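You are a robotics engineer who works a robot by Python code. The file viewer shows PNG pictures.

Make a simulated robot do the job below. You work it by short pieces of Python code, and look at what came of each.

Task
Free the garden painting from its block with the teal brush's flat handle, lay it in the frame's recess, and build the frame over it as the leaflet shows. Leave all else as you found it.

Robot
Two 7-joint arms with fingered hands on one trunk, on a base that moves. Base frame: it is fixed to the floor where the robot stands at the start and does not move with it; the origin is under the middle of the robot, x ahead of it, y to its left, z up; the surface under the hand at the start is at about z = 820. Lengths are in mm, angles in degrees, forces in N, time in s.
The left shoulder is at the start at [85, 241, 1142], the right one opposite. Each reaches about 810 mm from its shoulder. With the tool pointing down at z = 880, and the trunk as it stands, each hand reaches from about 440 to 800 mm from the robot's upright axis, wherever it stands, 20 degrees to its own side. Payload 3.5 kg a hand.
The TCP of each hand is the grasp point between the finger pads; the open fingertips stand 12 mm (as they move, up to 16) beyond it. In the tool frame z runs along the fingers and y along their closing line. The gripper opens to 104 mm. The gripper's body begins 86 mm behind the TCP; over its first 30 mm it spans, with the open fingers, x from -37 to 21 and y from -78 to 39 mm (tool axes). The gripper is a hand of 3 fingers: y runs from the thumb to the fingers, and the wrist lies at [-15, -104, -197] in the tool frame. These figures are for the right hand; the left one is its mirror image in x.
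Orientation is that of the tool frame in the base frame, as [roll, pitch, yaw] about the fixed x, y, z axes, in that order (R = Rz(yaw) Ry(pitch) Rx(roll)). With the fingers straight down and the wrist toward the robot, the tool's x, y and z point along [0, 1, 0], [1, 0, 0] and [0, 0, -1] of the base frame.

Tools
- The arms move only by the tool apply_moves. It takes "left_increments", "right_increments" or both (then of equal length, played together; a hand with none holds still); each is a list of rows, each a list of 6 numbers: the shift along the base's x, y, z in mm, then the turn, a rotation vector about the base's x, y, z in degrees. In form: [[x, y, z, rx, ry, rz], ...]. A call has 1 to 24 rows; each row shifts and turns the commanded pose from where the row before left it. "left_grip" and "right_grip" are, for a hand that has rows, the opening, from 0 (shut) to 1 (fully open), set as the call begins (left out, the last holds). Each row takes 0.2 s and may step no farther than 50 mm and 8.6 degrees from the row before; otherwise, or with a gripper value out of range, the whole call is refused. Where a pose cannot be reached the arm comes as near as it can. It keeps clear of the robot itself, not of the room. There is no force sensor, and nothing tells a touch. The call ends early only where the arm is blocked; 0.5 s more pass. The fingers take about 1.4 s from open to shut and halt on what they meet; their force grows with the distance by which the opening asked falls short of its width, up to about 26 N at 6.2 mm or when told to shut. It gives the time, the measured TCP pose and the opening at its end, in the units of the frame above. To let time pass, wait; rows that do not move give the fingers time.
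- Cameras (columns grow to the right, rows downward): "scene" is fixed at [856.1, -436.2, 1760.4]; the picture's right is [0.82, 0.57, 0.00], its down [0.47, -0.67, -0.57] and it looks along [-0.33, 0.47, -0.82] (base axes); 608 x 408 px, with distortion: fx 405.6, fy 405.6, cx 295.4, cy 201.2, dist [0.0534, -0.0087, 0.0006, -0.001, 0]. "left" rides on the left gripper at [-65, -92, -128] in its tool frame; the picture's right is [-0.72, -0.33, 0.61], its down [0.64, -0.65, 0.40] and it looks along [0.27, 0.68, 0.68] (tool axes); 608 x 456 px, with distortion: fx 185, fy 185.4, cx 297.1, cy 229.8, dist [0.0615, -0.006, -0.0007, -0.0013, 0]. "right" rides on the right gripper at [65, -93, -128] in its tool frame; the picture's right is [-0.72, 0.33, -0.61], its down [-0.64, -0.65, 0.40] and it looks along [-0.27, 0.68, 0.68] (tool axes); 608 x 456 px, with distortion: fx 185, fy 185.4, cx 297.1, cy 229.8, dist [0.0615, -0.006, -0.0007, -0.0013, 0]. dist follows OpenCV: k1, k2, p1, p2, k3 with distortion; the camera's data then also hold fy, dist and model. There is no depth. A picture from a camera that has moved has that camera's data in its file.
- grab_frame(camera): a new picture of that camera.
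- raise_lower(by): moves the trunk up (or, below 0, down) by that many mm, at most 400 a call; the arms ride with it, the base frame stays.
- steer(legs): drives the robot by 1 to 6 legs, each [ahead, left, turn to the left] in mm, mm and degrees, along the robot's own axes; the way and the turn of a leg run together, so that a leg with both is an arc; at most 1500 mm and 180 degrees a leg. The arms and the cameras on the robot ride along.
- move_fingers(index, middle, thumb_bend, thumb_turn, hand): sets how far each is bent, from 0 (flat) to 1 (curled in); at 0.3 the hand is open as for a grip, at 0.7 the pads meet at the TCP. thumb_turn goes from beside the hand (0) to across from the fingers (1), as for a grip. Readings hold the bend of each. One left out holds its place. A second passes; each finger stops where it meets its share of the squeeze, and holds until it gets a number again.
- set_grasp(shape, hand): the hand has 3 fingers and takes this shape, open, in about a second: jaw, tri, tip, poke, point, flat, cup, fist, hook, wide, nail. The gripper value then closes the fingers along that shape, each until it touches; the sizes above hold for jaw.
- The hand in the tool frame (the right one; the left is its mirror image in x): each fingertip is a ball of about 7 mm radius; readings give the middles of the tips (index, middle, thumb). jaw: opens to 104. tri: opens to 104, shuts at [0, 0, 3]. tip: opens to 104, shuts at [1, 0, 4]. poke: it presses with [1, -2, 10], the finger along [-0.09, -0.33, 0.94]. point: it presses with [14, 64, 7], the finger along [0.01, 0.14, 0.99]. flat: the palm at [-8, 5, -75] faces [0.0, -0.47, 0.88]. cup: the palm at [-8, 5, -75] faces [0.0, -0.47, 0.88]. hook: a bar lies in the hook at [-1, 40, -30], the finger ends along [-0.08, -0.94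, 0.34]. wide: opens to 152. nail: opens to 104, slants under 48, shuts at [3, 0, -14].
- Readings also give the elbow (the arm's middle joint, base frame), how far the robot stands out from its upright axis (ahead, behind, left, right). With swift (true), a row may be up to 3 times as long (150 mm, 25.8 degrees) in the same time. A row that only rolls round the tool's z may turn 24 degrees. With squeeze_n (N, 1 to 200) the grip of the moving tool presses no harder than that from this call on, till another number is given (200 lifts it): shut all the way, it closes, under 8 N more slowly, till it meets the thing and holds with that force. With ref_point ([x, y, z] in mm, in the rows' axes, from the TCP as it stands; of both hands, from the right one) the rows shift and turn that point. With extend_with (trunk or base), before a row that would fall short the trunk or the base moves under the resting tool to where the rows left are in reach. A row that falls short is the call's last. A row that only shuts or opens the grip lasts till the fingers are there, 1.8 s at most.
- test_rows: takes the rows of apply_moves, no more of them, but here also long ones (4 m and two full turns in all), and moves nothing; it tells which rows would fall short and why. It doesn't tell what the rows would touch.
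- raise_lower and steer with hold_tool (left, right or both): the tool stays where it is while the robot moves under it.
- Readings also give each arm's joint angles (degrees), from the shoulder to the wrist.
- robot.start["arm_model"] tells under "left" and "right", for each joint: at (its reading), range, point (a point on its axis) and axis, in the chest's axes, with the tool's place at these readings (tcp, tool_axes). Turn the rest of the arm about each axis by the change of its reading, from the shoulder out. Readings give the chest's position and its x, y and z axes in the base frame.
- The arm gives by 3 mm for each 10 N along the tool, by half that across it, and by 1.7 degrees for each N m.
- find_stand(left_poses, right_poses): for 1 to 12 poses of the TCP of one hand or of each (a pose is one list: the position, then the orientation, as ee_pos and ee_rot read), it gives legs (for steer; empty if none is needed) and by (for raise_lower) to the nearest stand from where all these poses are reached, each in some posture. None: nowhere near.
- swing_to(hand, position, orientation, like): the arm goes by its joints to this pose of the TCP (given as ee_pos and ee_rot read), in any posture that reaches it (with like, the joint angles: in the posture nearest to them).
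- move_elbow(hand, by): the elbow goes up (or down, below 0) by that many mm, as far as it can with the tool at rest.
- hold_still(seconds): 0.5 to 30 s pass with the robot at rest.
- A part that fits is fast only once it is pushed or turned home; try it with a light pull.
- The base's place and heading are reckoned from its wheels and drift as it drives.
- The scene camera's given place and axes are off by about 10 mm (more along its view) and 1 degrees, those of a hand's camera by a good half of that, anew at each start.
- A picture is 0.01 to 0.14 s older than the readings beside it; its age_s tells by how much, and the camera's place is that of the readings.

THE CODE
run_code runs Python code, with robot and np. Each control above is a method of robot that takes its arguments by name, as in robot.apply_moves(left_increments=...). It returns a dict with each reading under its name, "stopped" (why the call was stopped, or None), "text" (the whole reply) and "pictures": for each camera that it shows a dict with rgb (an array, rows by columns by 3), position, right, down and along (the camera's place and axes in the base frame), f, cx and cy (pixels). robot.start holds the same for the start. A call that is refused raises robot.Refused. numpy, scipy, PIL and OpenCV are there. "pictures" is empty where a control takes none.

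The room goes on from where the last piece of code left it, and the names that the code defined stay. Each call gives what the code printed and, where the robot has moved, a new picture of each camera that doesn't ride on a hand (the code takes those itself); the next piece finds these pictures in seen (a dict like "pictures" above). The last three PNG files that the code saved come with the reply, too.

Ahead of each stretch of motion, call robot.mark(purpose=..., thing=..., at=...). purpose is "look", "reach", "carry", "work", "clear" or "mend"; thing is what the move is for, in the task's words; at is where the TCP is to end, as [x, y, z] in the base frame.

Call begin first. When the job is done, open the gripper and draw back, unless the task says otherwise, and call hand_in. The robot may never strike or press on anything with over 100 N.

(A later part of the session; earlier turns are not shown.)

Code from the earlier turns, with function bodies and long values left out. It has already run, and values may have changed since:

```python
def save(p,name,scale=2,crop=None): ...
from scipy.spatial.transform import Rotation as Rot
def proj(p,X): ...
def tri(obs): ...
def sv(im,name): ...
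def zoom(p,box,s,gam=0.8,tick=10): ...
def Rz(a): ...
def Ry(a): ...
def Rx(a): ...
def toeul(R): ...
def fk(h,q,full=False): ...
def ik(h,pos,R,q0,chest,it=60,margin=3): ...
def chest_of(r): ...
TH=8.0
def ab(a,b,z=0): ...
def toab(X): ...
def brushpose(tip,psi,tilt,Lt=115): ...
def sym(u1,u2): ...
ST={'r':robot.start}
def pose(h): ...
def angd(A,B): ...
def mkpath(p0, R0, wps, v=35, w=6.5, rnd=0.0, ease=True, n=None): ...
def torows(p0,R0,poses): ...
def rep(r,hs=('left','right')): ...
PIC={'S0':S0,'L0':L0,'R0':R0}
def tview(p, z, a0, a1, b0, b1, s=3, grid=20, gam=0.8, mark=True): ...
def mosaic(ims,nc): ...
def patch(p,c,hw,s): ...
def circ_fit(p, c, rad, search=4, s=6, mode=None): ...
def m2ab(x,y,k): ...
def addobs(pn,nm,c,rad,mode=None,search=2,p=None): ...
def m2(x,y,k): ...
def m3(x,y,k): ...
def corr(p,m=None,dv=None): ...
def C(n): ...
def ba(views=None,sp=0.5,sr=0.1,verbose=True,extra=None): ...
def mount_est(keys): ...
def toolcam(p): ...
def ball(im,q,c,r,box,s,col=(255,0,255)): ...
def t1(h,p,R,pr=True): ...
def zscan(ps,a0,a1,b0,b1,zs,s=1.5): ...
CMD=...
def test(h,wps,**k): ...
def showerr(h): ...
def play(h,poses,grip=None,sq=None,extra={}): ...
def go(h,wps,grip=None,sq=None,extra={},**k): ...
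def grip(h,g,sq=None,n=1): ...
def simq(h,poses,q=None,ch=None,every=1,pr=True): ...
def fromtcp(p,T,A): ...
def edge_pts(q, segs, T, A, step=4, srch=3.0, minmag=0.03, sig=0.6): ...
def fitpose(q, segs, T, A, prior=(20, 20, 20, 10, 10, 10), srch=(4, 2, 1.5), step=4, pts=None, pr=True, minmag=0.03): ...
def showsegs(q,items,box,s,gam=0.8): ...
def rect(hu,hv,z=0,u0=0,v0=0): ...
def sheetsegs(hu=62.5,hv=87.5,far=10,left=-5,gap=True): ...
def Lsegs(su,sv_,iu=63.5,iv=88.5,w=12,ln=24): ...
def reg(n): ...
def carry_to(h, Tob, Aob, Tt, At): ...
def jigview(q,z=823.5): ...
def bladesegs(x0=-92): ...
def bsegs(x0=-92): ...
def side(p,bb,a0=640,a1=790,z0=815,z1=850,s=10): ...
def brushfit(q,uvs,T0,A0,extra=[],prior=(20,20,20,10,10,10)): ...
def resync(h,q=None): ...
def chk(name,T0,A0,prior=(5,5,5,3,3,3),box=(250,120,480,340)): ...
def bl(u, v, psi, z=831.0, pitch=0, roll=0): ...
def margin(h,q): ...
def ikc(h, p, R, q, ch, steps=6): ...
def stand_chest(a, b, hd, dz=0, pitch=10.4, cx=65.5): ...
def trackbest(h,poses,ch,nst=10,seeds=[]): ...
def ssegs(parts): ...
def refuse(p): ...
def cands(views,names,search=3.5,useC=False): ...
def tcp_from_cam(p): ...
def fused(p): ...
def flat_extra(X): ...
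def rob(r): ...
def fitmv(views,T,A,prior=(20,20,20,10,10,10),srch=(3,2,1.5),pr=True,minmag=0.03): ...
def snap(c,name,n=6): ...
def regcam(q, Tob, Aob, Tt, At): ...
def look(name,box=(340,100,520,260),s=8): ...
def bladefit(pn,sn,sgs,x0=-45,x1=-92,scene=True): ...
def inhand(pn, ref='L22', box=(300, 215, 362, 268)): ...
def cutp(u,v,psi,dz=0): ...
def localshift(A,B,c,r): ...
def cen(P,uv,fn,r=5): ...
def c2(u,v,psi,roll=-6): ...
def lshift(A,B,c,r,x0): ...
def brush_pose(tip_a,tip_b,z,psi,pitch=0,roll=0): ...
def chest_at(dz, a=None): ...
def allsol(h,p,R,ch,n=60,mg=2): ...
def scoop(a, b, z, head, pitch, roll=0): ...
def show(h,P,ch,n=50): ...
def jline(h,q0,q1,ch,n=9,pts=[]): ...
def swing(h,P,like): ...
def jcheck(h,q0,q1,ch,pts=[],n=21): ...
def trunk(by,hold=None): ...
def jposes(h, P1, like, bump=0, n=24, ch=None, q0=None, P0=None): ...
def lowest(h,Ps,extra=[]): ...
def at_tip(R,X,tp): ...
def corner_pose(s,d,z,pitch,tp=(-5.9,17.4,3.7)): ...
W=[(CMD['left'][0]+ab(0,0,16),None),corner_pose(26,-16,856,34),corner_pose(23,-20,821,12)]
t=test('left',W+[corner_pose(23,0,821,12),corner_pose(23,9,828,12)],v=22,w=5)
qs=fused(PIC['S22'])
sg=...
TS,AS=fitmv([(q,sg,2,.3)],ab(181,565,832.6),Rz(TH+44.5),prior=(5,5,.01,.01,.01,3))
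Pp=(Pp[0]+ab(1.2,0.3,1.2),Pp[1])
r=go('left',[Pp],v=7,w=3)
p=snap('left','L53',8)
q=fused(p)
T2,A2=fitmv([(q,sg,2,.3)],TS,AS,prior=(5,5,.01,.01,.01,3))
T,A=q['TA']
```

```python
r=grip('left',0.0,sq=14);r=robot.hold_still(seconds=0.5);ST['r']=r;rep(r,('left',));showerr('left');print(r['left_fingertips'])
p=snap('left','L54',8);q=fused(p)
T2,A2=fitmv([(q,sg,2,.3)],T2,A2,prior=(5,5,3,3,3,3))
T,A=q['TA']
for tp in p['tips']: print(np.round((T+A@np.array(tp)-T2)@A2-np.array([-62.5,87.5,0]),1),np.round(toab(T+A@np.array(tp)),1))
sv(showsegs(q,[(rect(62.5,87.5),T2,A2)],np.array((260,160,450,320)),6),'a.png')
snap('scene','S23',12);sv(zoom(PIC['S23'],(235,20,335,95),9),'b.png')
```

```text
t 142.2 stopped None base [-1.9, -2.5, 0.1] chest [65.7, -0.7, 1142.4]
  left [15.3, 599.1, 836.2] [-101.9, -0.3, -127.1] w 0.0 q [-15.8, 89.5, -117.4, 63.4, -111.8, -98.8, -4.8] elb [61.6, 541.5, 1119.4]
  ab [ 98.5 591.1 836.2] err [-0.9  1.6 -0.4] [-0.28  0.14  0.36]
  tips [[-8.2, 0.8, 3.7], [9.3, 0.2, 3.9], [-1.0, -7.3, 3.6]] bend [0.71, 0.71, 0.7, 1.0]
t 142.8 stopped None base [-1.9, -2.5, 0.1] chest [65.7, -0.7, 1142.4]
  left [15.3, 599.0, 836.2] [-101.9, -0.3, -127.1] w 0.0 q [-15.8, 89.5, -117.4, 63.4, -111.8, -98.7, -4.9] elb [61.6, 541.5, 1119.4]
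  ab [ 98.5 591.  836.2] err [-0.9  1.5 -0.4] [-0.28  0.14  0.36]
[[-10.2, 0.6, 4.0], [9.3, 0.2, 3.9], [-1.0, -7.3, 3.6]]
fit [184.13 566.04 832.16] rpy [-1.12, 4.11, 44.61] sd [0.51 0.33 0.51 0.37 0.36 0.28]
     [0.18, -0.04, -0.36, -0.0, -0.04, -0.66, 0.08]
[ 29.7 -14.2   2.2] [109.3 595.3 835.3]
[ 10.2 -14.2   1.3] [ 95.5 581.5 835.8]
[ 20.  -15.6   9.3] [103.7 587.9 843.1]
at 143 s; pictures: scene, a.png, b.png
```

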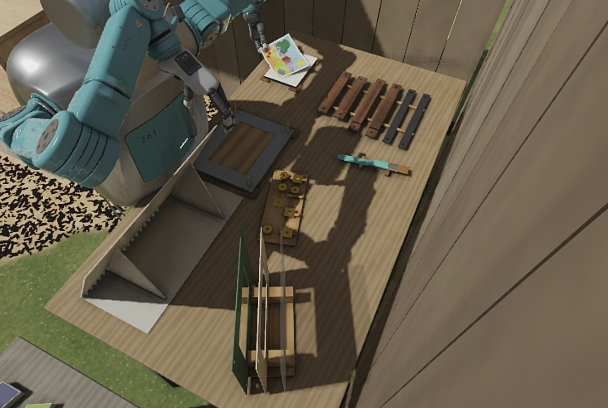

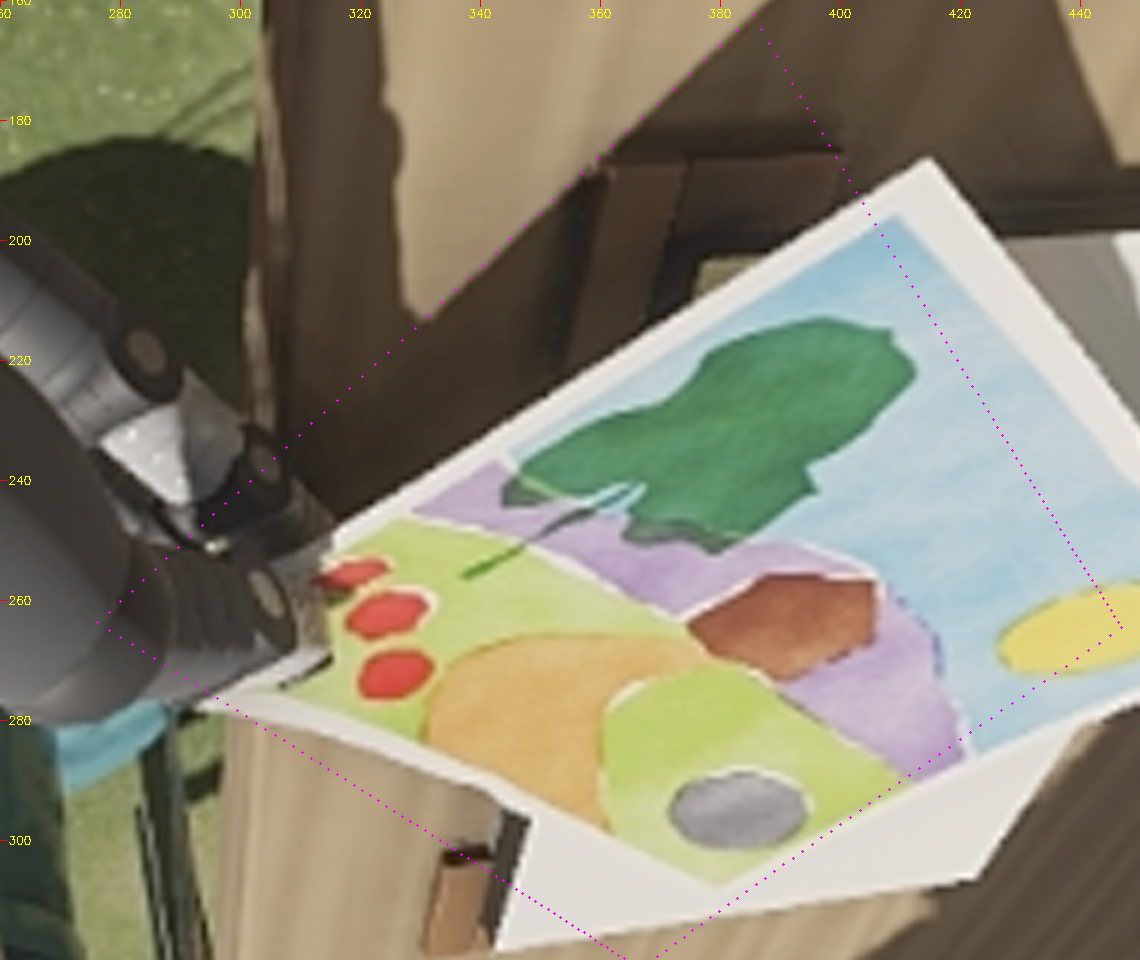

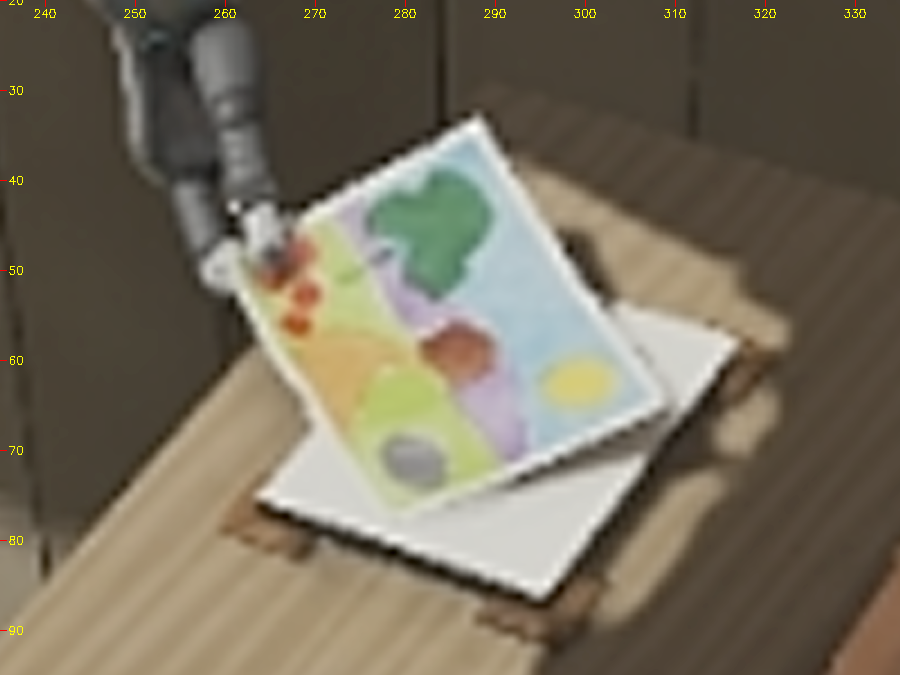

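```python
qs=fused(PIC['S23'])
pl=[((62.5,87.5,0),(415,186)),((56.5,81.5,0),(409.5,195.7)),((-56.5,-81.5,0),(379.5,307))]
ps=[((62.5,87.5,0),(288.3,32.7)),((62.5,-87.5,0),(309.5,65.5)),((-56.5,-81.5,0),(279,76.8))]
T3,A3=fitmv([(q,[],2,.3,pl),(qs,[],2,.3,ps)],ab(190,575,850),Rz(TH+52)@Ry(-15),prior=(50,50,50,30,30,30),srch=(1,))
sgl=[((56.5,0,0),(56.5,80,0)),((-30,81.5,0),(55,81.5,0)),((-30,87.5,0),(60,87.5,0)),((-62.5,15,0),(-62.5,75,0)),((-56.5,-80,0),(-56.5,-25,0)),((-55,-81.5,0),(20,-81.5,0))]
T3,A3=fitmv([(q,sgl,2,.3),(qs,[((62.5,-80,0),(62.5,85,0)),((-30,87.5,0),(60,87.5,0)),((0,-87.5,0),(60,-87.5,0)),((-62.5,0,0),(-62.5,60,0))],3,.15)],T3,A3,prior=(5,5,5,5,5,5))
sv(showsegs(q,[(rect(62.5,87.5)+rect(56.5,81.5),T3,A3)],np.array((260,160,490,330)),5),'a.png')
sv(showsegs(qs,[(rect(62.5,87.5),T3,A3)],np.array((235,20,335,95)),9),'b.png')
for c in [(-62.5,87.5),(62.5,87.5),(62.5,-87.5),(-62.5,-87.5)]: print(c,np.round(toab(T3+A3@np.array([*c,0])),1))
for tp in p['tips']: print(np.round((T+A@np.array(tp)-T3)@A3-np.array([-62.5,87.5,0]),1))
sv(zoom(q,(270,215,340,295),12),'c.png')
```

```text
fit [188.07 571.3  851.43] rpy [8.12, -8.22, 52.48] sd [0.38 0.31 0.36 0.25 0.81 0.24]
fit [193.89 568.57 846.98] rpy [7.11, -7.21, 52.2] sd [0.26 0.18 0.2  0.15 0.16 0.14]
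     [-0.29, -0.06, -0.16, 0.99, 0.24, -0.02]
     [0.21, 0.81, -0.26, 0.56]
(-62.5, 87.5) [ 86.4 571.7 849.9]
(62.5, 87.5) [162.5 669.7 865.6]
(62.5, -87.5) [301.3 565.4 844.1]
(-62.5, -87.5) [225.3 467.4 828.4]
[ 30.6  -5.9 -18. ]
[ 11.4  -3.1 -15.4]
[22.4 -4.9 -9.1]
at 143 s; pictures: a.png, b.png, c.png
```

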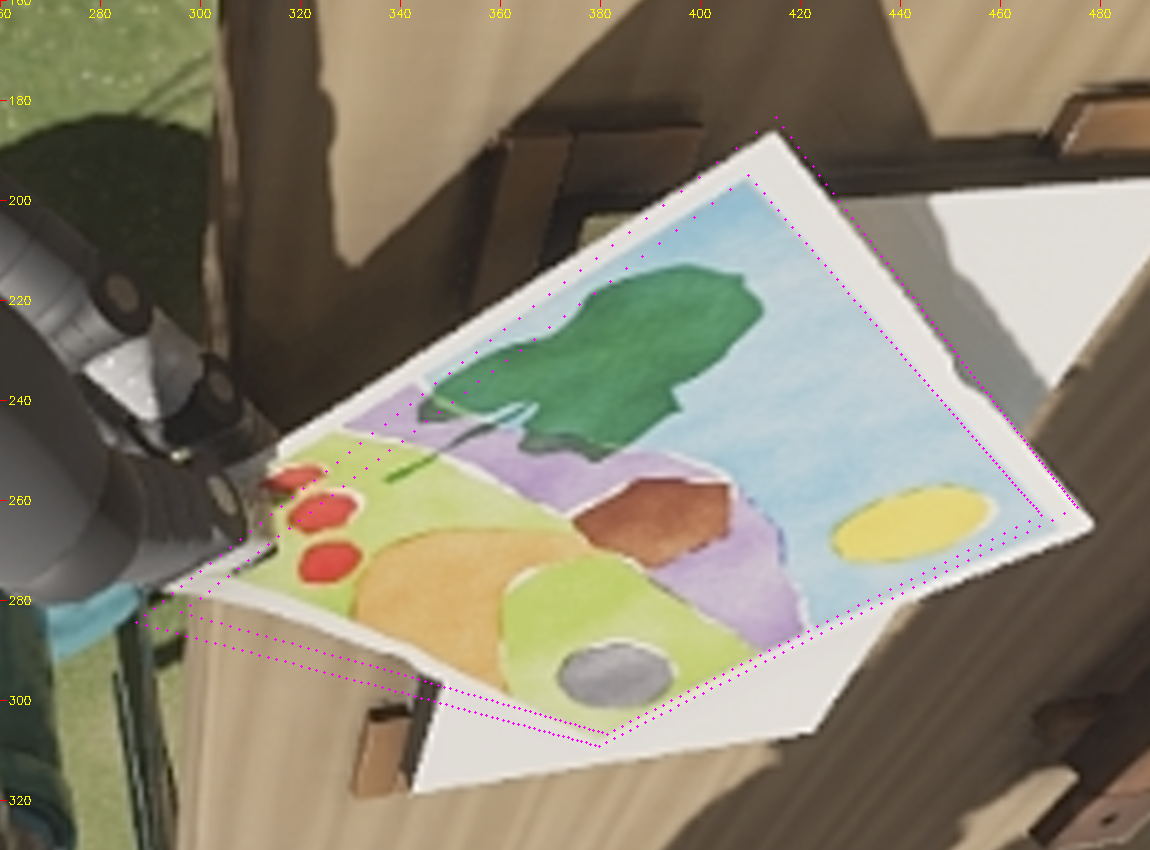

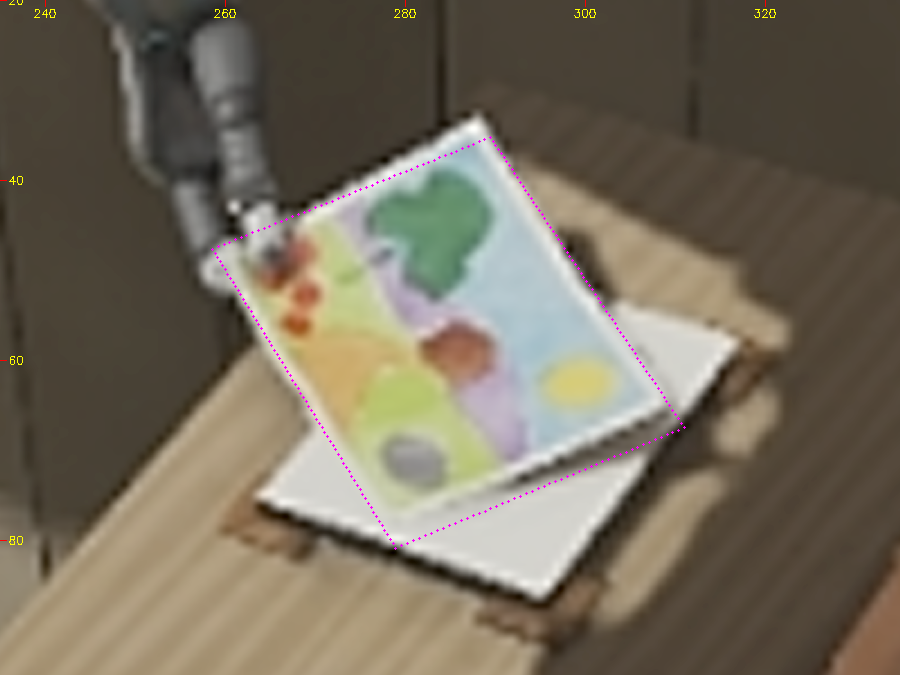

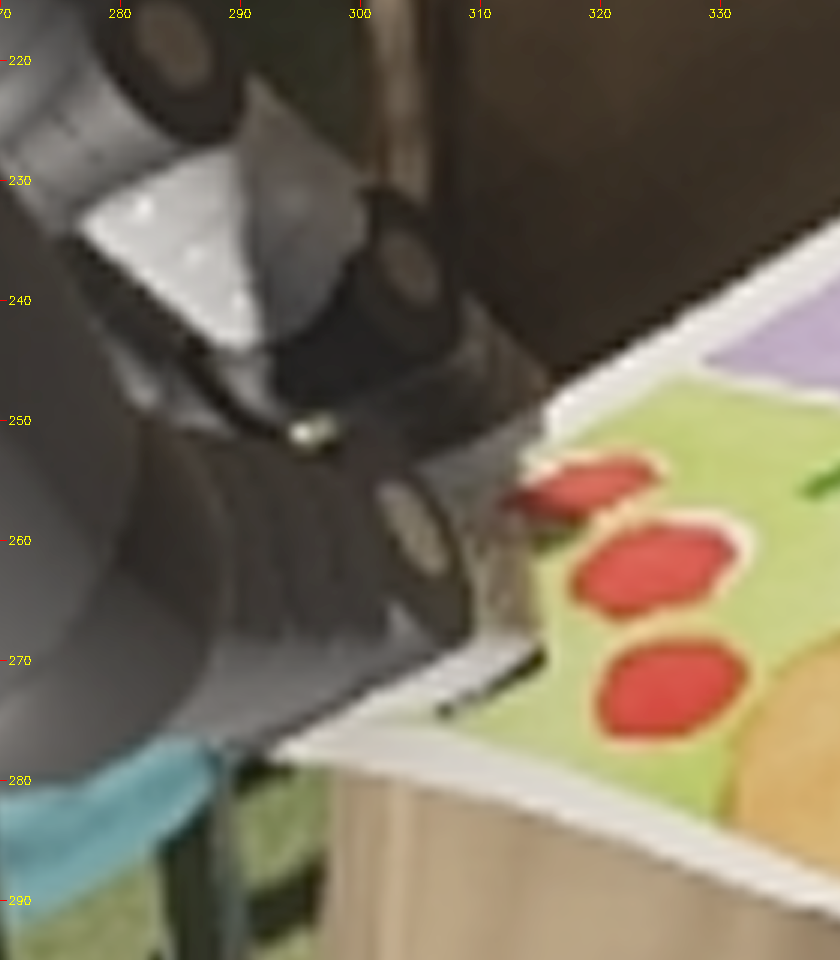

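```python
FE=dict(FL=((62.5,87.5),(415,186),(288.3,32.7)),FR=((62.5,-87.5),(478.5,264.5),(309.5,65.5)),pNR=((-56.5,-81.5),(379.5,307),(279,76.8)),sun=((38,-55),(442.5,264.5),(299.5,62.5)),stone=((-36,-57),(383,295),(281,71.3)),f3=((-45,41.5),(326,272.5),(268,56.2)),f2=((-34,55.5),(324,262.5),(269,52.7)),house=((5,-10),(390.5,264.5),(286,59)))
for k,(uv,a,b) in FE.items():
    X=tri([(q,a),(qs,b)]);X=X[0] if isinstance(X,tuple) else X
    print(k,uv,np.round(toab(X),1),'tool',np.round((X-T)@A,1),np.round(proj(q,X[None])[0]-a,1),np.round(proj(qs,X[None])[0]-b,1))
sv(zoom(qs,(250,30,290,65),24,1.0),'b.png')
```

```text
FL (62.5, 87.5) [156.5 671.2 872.7] tool [-97.1 -32.2 -23.9] [ 0.9 -0.4] [-0.1  0.1]
FR (62.5, -87.5) [295.6 567.  849.9] tool [-122.1  -45.6  149.1] [-1.5  0.2] [ 0.3 -0.2]
pNR (-56.5, -81.5) [218.  481.3 833. ] tool [ -6.8 -29.7 158.5] [ 0.2 -0.1] [-0.1  0. ]
sun (38, -55) [254.8 569.1 846.5] tool [-94.8 -35.8 120.2] [-0.7  0.1] [ 0.1 -0.1]
stone (-36, -57) [212.1 509.7 834.6] tool [-22.6 -26.3 134.4] [-0.6  0.2] [ 0.2 -0. ]
f3 (-45, 41.5) [129.9 563.  834.1] tool [-2.  -5.9 40.8] [-0.3  0.2] [0.1 0. ]
f2 (-34, 55.5) [124.8 580.1 836.2] tool [-10.4  -4.8  25. ] [-0.4  0.2] [0.1 0. ]
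house (5, -10) [198.7 571.1 840.2] tool [-56.5 -21.   81.4] [ 0.4 -0.1] [-0.1  0. ]
at 143 s; pictures: b.png
```

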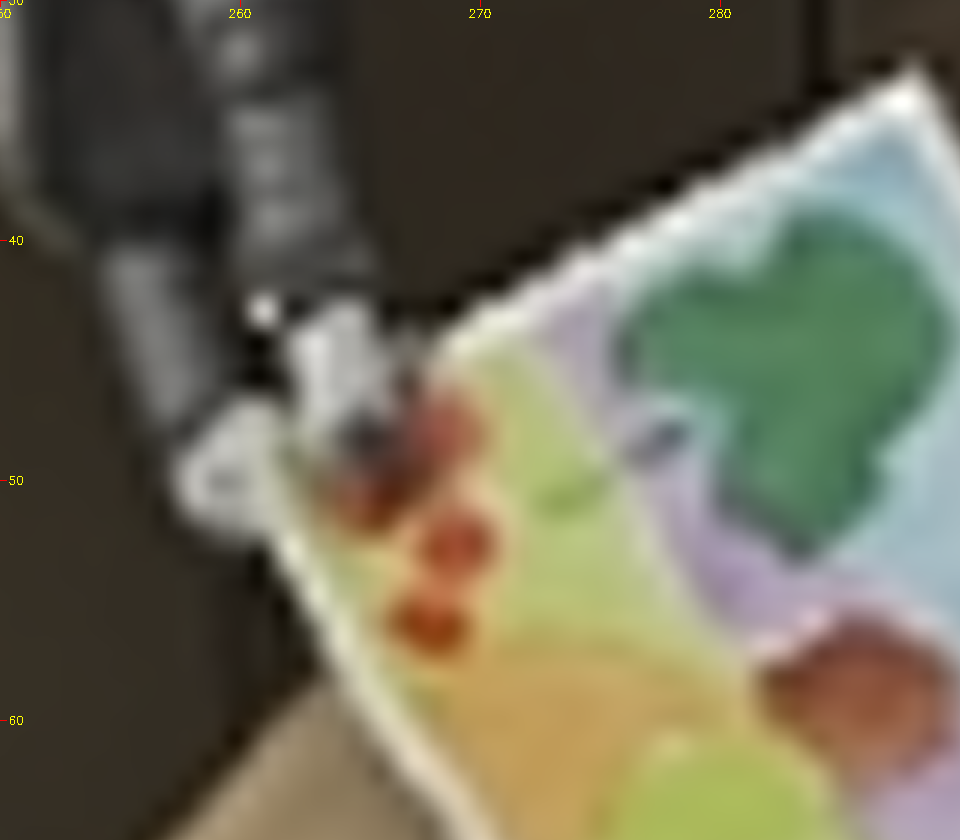

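```python
robot.mark(purpose='carry',thing='garden painting',at=[float(x) for x in ab(228,224,850)])
r=go('left',[(CMD['left'][0]+ab(5,-3,20),None),(CMD['left'][0]+ab(40,-25,62),None)],v=14,rnd=0.5);print(r['left_fingertips'])
p=snap('left','L55',8);q=fused(p);save(p,'l.png',2)
snap('scene','S24',12);qs=fused(PIC['S24']);sv(zoom(PIC['S24'],(235,5,345,95),9),'b.png')
```

```text
t 145.3 stopped None base [-1.9, -2.5, 0.1] chest [65.7, -0.7, 1142.4]
  left [59.9, 577.4, 897.0] [-102.0, -0.3, -127.7] w 0.0 q [-15.5, 106.7, -111.3, 82.8, -120.9, -93.4, -6.7] elb [103.7, 538.0, 1196.1]
  ab [139.7 563.4 897. ] err [ 0.3 -1.1 -1.6] [-0.21  0.21 -0.24]
[[-10.2, 0.6, 4.0], [9.3, 0.2, 3.9], [-1.0, -7.3, 3.6]]
at 145 s; pictures: scene, l.png, b.png
```

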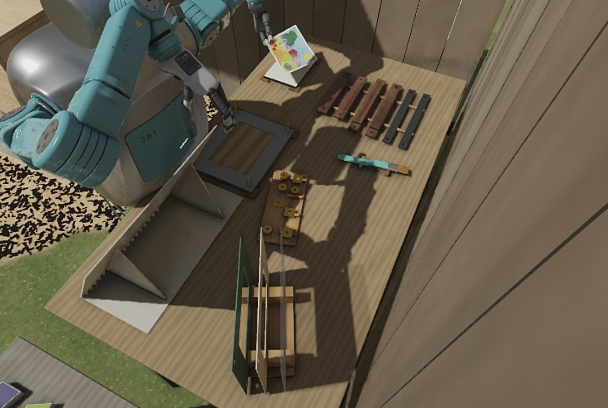

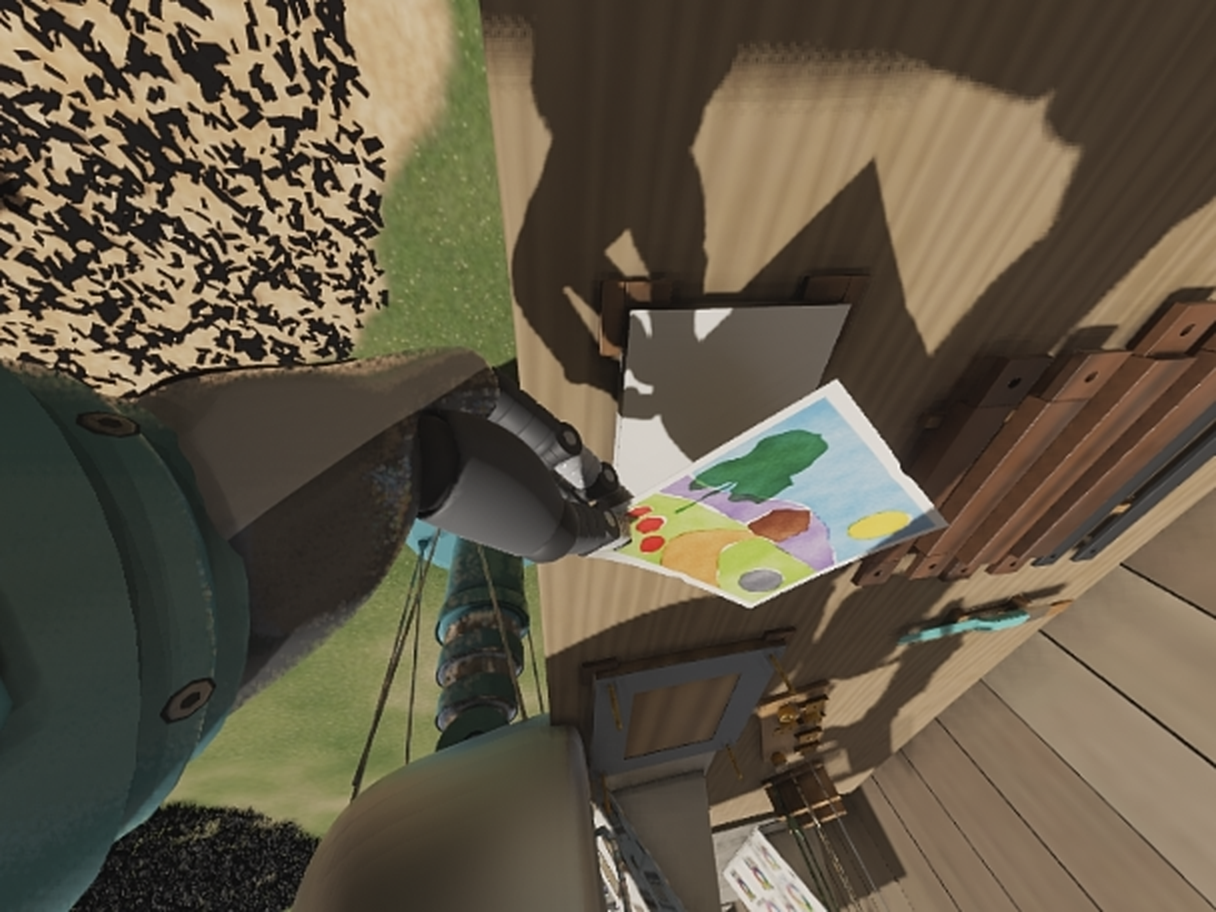

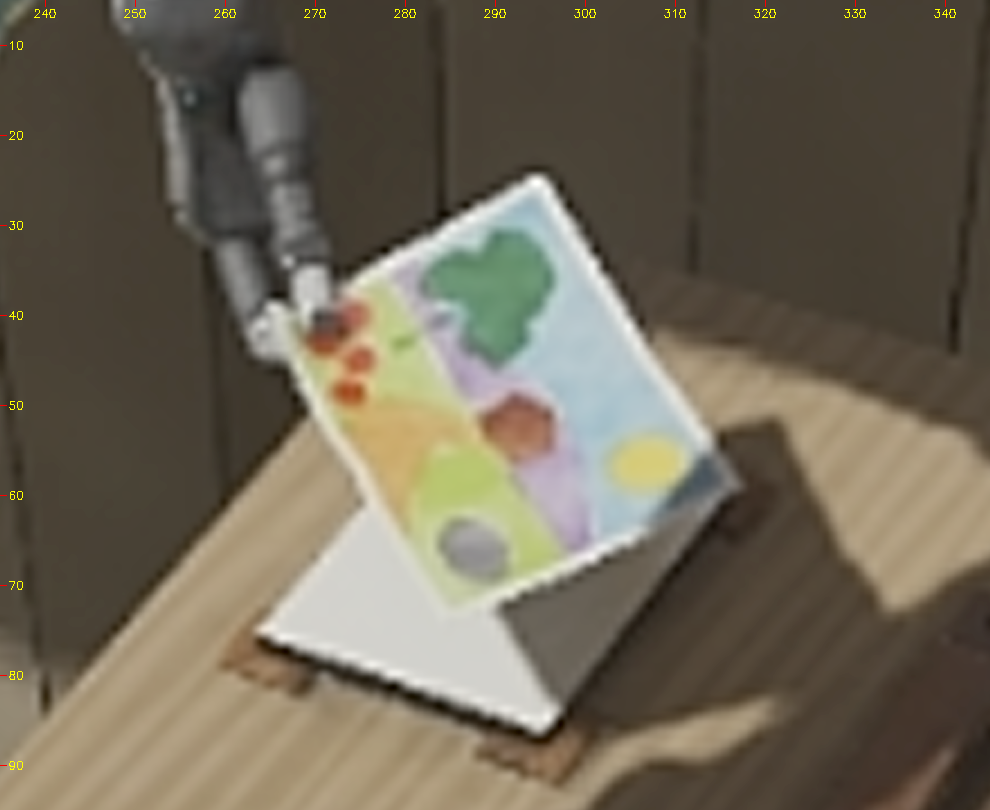

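```python
sv(zoom(q,(280,175,490,315),5.5),'a.png')
T,A=q['TA']
FE=dict(FL=((62.5,87.5),(417.8,189.3),(295.2,23.7)),FR=((62.5,-87.5),(473.7,262.7),(317.7,59)),pNR=((-56.5,-81.5),(374.2,301.7),(285.3,72.6)),sun=((38,-55),(438.5,262.7),(307,56.5)),stone=((-36,-57),(379.7,290),(287.7,66.1)),f3=((-45,41.5),(326,272),(273.8,48.6)),f2=((-34,55.5),(325,262.3),(275,45)),house=((5,-10),(389,262),(292.7,52.3)))
XS=[];US=[]
for k,(uv,a,b) in FE.items():
    X=tri([(q,a),(qs,b)])[0];XS.append((X-T)@A);US.append([*uv,0])
    print(k,uv,np.round(toab(X),1),'tool',np.round((X-T)@A,1),np.round(proj(q,X[None])[0]-a,1),np.round(proj(qs,X[None])[0]-b,1))
def kabsch(U,X):
    U,X=np.array(U,float),np.array(X,float);R_=Rot.align_vectors(X-X.mean(0),U-U.mean(0))[0].as_matrix();t=X.mean(0)-R_@U.mean(0);return t,R_,(X-t)@R_-U
SHT,SHA,e=kabsch(US,XS);print(np.round(SHT,1),np.round(SHA,3));print(np.round(e,1))
print('tips in sheet axes',np.round((np.array(p['tips'])-SHT)@SHA,1))
sv(tview(qs,835,140,400,-10,300,3.3,20),'b.png')
sv(tview(fused(PIC['R1']),835,140,400,-10,300,3.3,20),'c.png')
```

```text
FL (62.5, 87.5) [198.8 641.9 935.8] tool [-97.1 -34.6 -22.9] [ 1.8 -0.7] [-0.2  0.1]
FR (62.5, -87.5) [336.  537.7 907.5] tool [-122.4  -42.6  149.7] [ 0.8 -0.1] [-0.2  0.1]
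pNR (-56.5, -81.5) [257.  452.  884.4] tool [ -6.2 -20.6 160.5] [ 1.3 -0.5] [-0.6  0. ]
sun (38, -55) [296.  539.  903.2] tool [-94.8 -32.2 122.3] [ 0.5 -0.1] [-0.1  0.1]
stone (-36, -57) [252.4 482.1 888.3] tool [-23.9 -19.3 135.5] [ 0.2 -0.1] [-0.1  0. ]
f3 (-45, 41.5) [170.5 536.  895. ] tool [-3.  -5.8 40.5] [ 0.2 -0.1] [-0.1 -0. ]
f2 (-34, 55.5) [166.4 552.7 897.4] tool [-11.8  -5.1  25.5] [ 0.1 -0. ] [-0. -0.]
house (5, -10) [239.4 543.4 898.1] tool [-57.4 -18.1  81.7] [ 0.7 -0.3] [-0.2  0.1]
[-50.7 -21.2  73.4] [[-0.959  0.137  0.247]
 [-0.237  0.086 -0.968]
 [-0.153 -0.987 -0.05 ]]
[[-0.   0.   6.3]
 [-0.3  0.6 -0.9]
 [ 0.3  1.6  5.9]
 [-0.6 -0.3 -2.8]
 [ 0.3 -0.5  1.6]
 [ 0.6 -1.2 -1.5]
 [ 0.2 -1.5 -3.5]
 [-0.6  1.2 -5.1]]
tips in sheet axes [[-33.3  75.9  -7.6]
 [-51.9  78.6  -2.4]
 [-40.2  76.8   2.3]]
at 145 s; pictures: a.png, b.png, c.png
```

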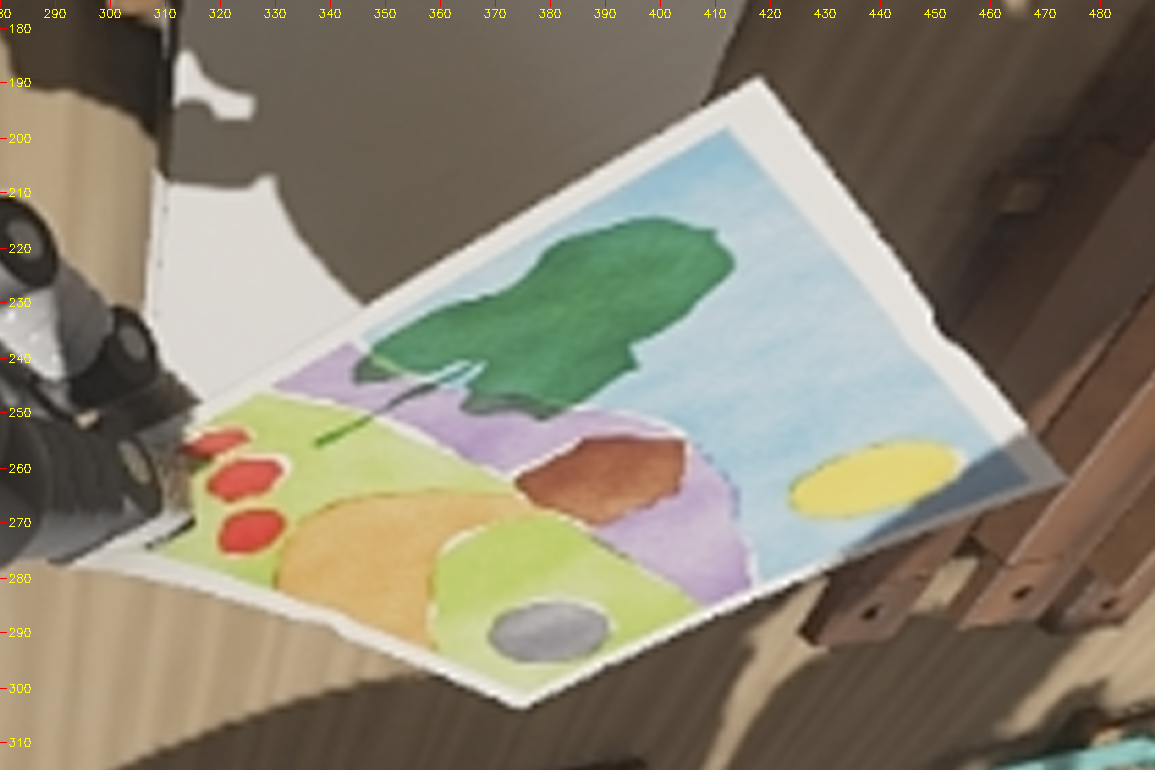

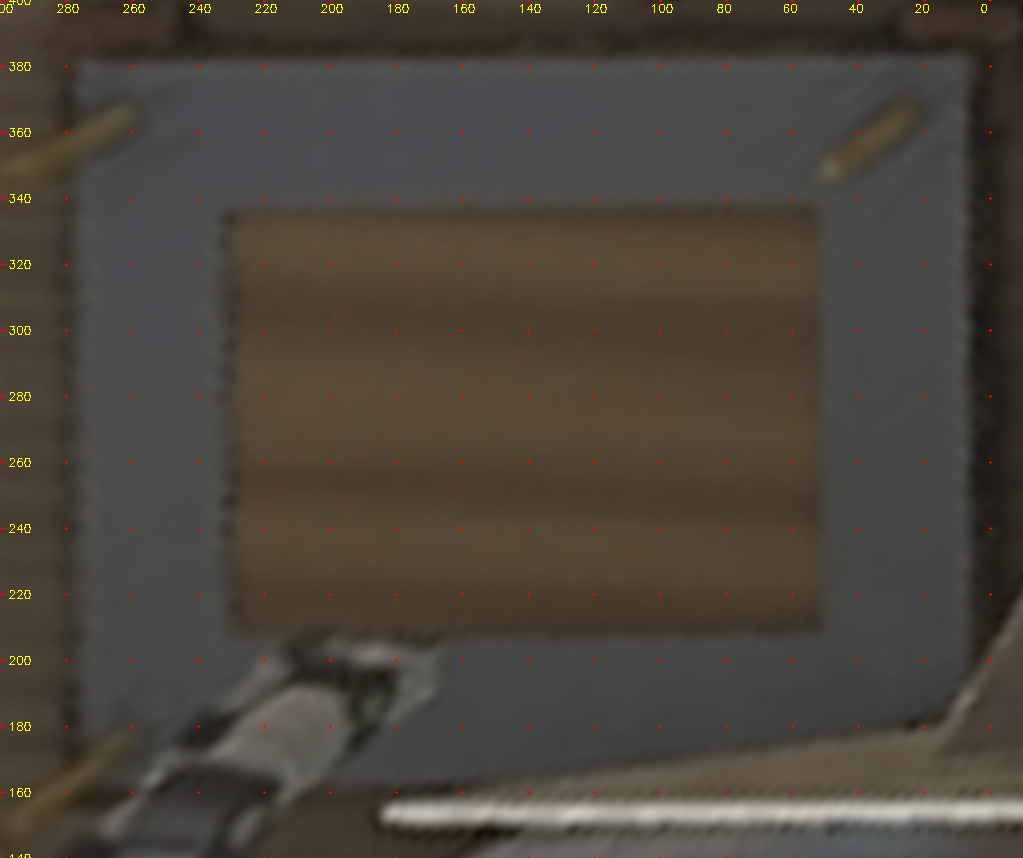

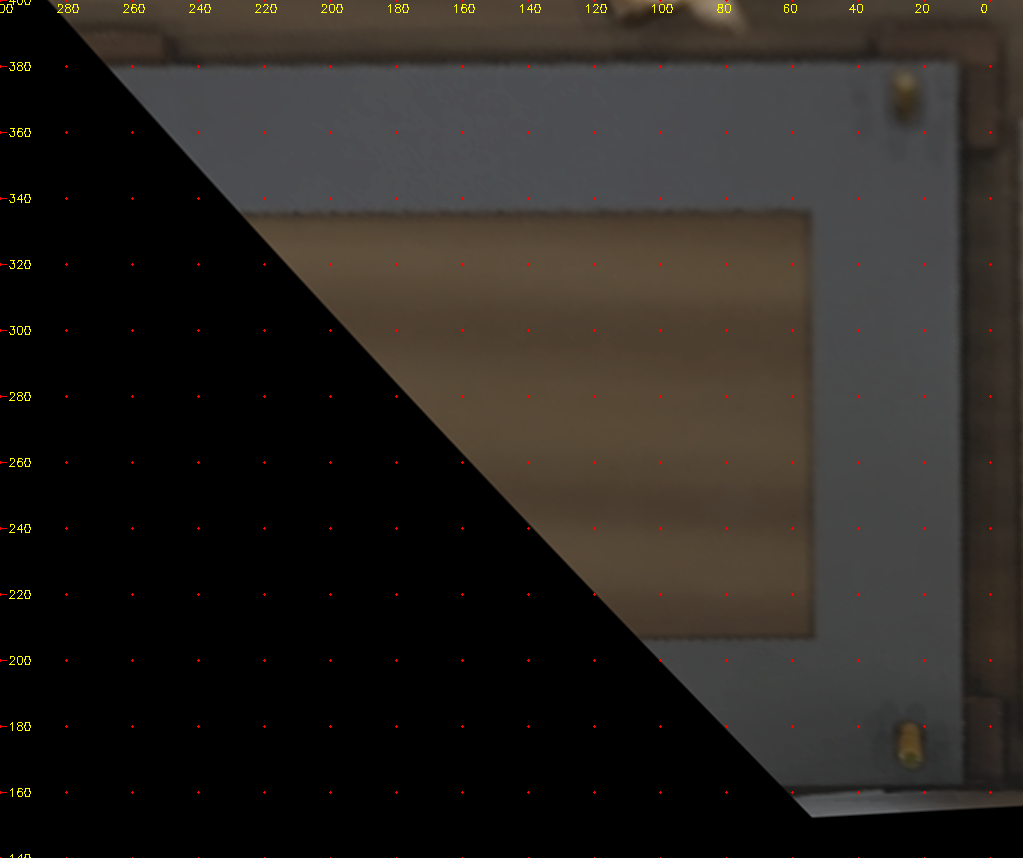

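```python
FC=np.array([271.8,141.8])
def sheet_hand(T_,A_): R=A_@SHA.T;return T_-R@SHT,R
def sheet_at(da,db,z,slope,roll=0,yaw=0):
    # middle of the right edge at the recess's right end, height z; left end up by 'slope'
    A_=Rz(TH+yaw)@Rx(slope)@Ry(roll);return sheet_hand(ab(FC[0]+da,FC[1]-87.5+db,z)-A_@np.array([0,-87.5,0]),A_)
for P in (sheet_at(0,0,880,7),sheet_at(0,0,834,7)):
    print(np.round(toab(P[0]),1),np.round(toab(P[1][:,2]),2),np.round(toab(P[1][:,0]),2))
r=trunk(100)
W=[(sheet_at(0,190,925,7,0,15)),sheet_at(0,25,895,7),sheet_at(0,3,862,7)]
t=test('left',W+[sheet_at(0,0,834,7)],v=30,w=5)
P=mkpath(*CMD['left'],W+[sheet_at(0,0,834,7)],v=30,w=5);o=simq('left',P,every=3)
```

```text
[229.4 222.2 896.3] [-0.15 -0.97 -0.17] [-0.96  0.11  0.26]
[229.4 222.2 850.3] [-0.15 -0.97 -0.17] [-0.96  0.11  0.26]
t 147.1 stopped None base [-1.8, -2.5, 0.1] chest [34.3, -0.6, 1244.5]
  left [59.0, 578.6, 997.6] [-101.8, 0.2, -127.7] w 0.0 q [-22.9, 109.9, -104.3, 85.9, -121.2, -89.8, -4.5] elb [85.0, 533.1, 1315.5]
  right [346.5, -1.2, 1259.5] [-179.8, 0.2, 90.0] w 103.6 q [119.0, 10.6, -65.5, 114.8, 86.5, -115.3, 100.5] elb [327.2, -270.5, 1373.5]
  ab [139.  564.8 997.6] err [-0.4  0.2 -1. ] [-0.   -0.28 -0.24]
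  ab [ 343.   -49.4 1259.5] err [-0.4  2.1  1.4] [-0.27  0.24 -0.  ]
17 left hand would fall short: row 17 (row 17: joint 1, 5 at its end (1 is at the shoulder); short by 4.0 mm and 0.0 degrees; another posture of the arm reaches the last pose; with extend_with the robot looks for a place from which the rows are in reach)
0 [142. 555. 995.] [ -23  111 -102   87 -123  -88   -4] 0.0 elb [ 162.  514. 1318.]
3 [159. 494. 975.] [ -26  117  -89   96 -136  -75   -4] 0.0 elb [ 185.  501. 1336.]
6 [178. 430. 953.] [ -31  121  -72  104 -147  -64    1] 0.0 elb [ 210.  488. 1342.]
9 [198. 357. 934.] [ -37  124  -55  113 -154  -51    8] 0.0 elb [ 237.  474. 1342.]
12 [222. 274. 917.] [ -45  128  -34  122 -156  -37   15] 0.0 elb [ 268.  455. 1333.]
15 [229. 224. 863.] [ -63  123  -11  119 -161  -26   23] 0.011 elb [ 281.  460. 1275.]
16 [229. 222. 850.] [ -63  122  -11  120 -161  -23   23] 0.063 elb [ 277.  464. 1273.]
at 147 s; pictures: scene
```

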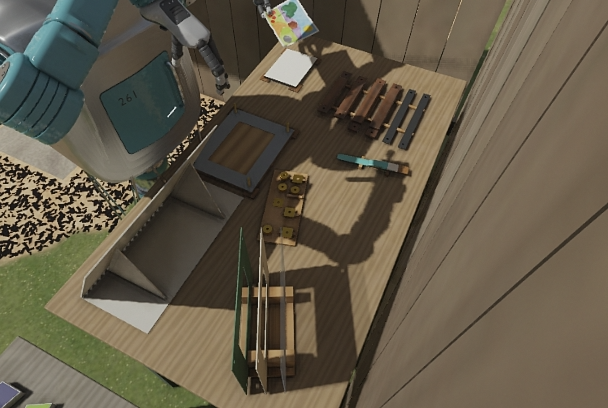

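```python
ch=chest_of(ST['r'])
def family(h,P,ch,q0,n=14,st=10):
    # slide along the arm's free elbow motion both ways from q0, ignoring no limits
    out=[];q,e=ik(h,*P,q0,ch,80,0)
    for sg in (1,-1):
        qq=q.copy();nprev=None;L=[]
        for k in range(n):
            T,A,pts,axs=fk(h,qq,True);J=np.vstack([np.cross(axs,T-pts).T/200,axs.T]);nv=np.linalg.svd(J)[2][-1]
            if nprev is None: nv=nv*sg*np.sign(nv[2])
            elif nv@nprev<0: nv=-nv
            nprev=nv;q2,e=ik(h,*P,qq+st*nv,ch,20,0)
            if e>2e-3 or np.abs(q2-qq).max()<1: break
            qq=q2;L.append(qq)
        out=(L[::-1]+[q] if sg==1 else out+L)
    for qq in out[::2]:
        T,A,pp,ax=fk(h,qq,True);print('    ',np.round(qq).astype(int),'elb',np.round(toab(ch[0]+ch[1]@pp[3])))
Pl=sheet_at(0,0,834,7)
def pitch_about(P,ang,X=None):
    X=P[0]+P[1]@np.array([0,0,4.]) if X is None else X;D=Rz(TH)@Rx(ang)@Rz(-TH);return X+D@(P[0]-X),D@P[1]
for nm,P in [('high',sheet_at(0,25,895,7)),('flat',Pl),('pitched',pitch_about(Pl,20))]:
    print(nm);family('left',P,ch,[-50,115,-20,120,-160,-25,20],22,12)
```

```text
high
     [ -46  126  -26  123 -164  -32   25] elb [ 268.  459. 1325.]
     [ -50  130  -27  123 -154  -34   15] elb [ 286.  442. 1326.]
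     [ -56  139  -28  123 -138  -40    2] elb [ 318.  409. 1324.]
     [ -62  147  -31  123 -126  -47   -8] elb [ 345.  372. 1313.]
flat
     [ -66  122   -8  118 -164  -24   25] elb [ 278.  465. 1264.]
pitched
     [ -60  134  -10  131 -164   -2   40] elb [ 316.  419. 1303.]
     [ -60  135  -10  131 -154   -2   31] elb [ 318.  417. 1303.]
     [ -60  136  -10  131 -137   -3   14] elb [ 320.  414. 1303.]
     [ -61  137  -11  131 -120   -4   -3] elb [ 324.  408. 1304.]
     [ -62  141  -12  131 -103   -8  -18] elb [ 335.  392. 1305.]
     [-63 147 -15 131 -95 -15 -24] elb [ 351.  365. 1305.]
at 147 s; pictures: none, as the robot has not moved
```

```python
Pt=sheet_at(0,0,834,13);Pe=pitch_about(sheet_at(0,0,834,8),20)
print(np.round(toab(Pt[0]),1),np.round(toab(Pe[0]),1))
W=[(sheet_at(0,190,915,9,0,15)),sheet_at(0,30,872,13),sheet_at(0,6,850,13)]
t=test('left',W+[Pt,Pe],v=30,w=5)
if 'every row' in t['text']:
    r=go('left',W,v=30,w=5,rnd=0.7);print(r['left_fingertips'])
    p=snap('left','L56',10);q=fused(p);save(p,'l.png',2)
    snap('scene','S25',12);qs=fused(PIC['S25']);sv(zoom(PIC['S25'],(180,90,300,200),8),'b.png')
    snap('right','R2',10);qr=fused(PIC['R2']);sv(tview(qr,835,140,400,-10,300,3.3,20),'c.png')
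```

```text
[229.4 219.6 867.7] [229.4 221.4 854.5]
19 every row is in reach
t 151.5 stopped None base [-1.9, -2.5, 0.1] chest [35.4, 0.1, 1243.8]
  left [198.0, 255.0, 882.1] [-106.3, -15.9, -176.6] w 0.0 q [-56.6, 133.7, -18.7, 126.3, -143.9, -23.3, 11.8] elb [244.3, 464.7, 1313.0]
  ab [231.6 225.  882.1] err [ 2.1 -0.7 -1.6] [-0.05  0.15  0.03]
[[-10.2, 0.6, 4.0], [9.3, -0.1, 3.6], [-1.0, -7.3, 3.6]]
at 152 s; pictures: scene, l.png, b.png, c.png
```

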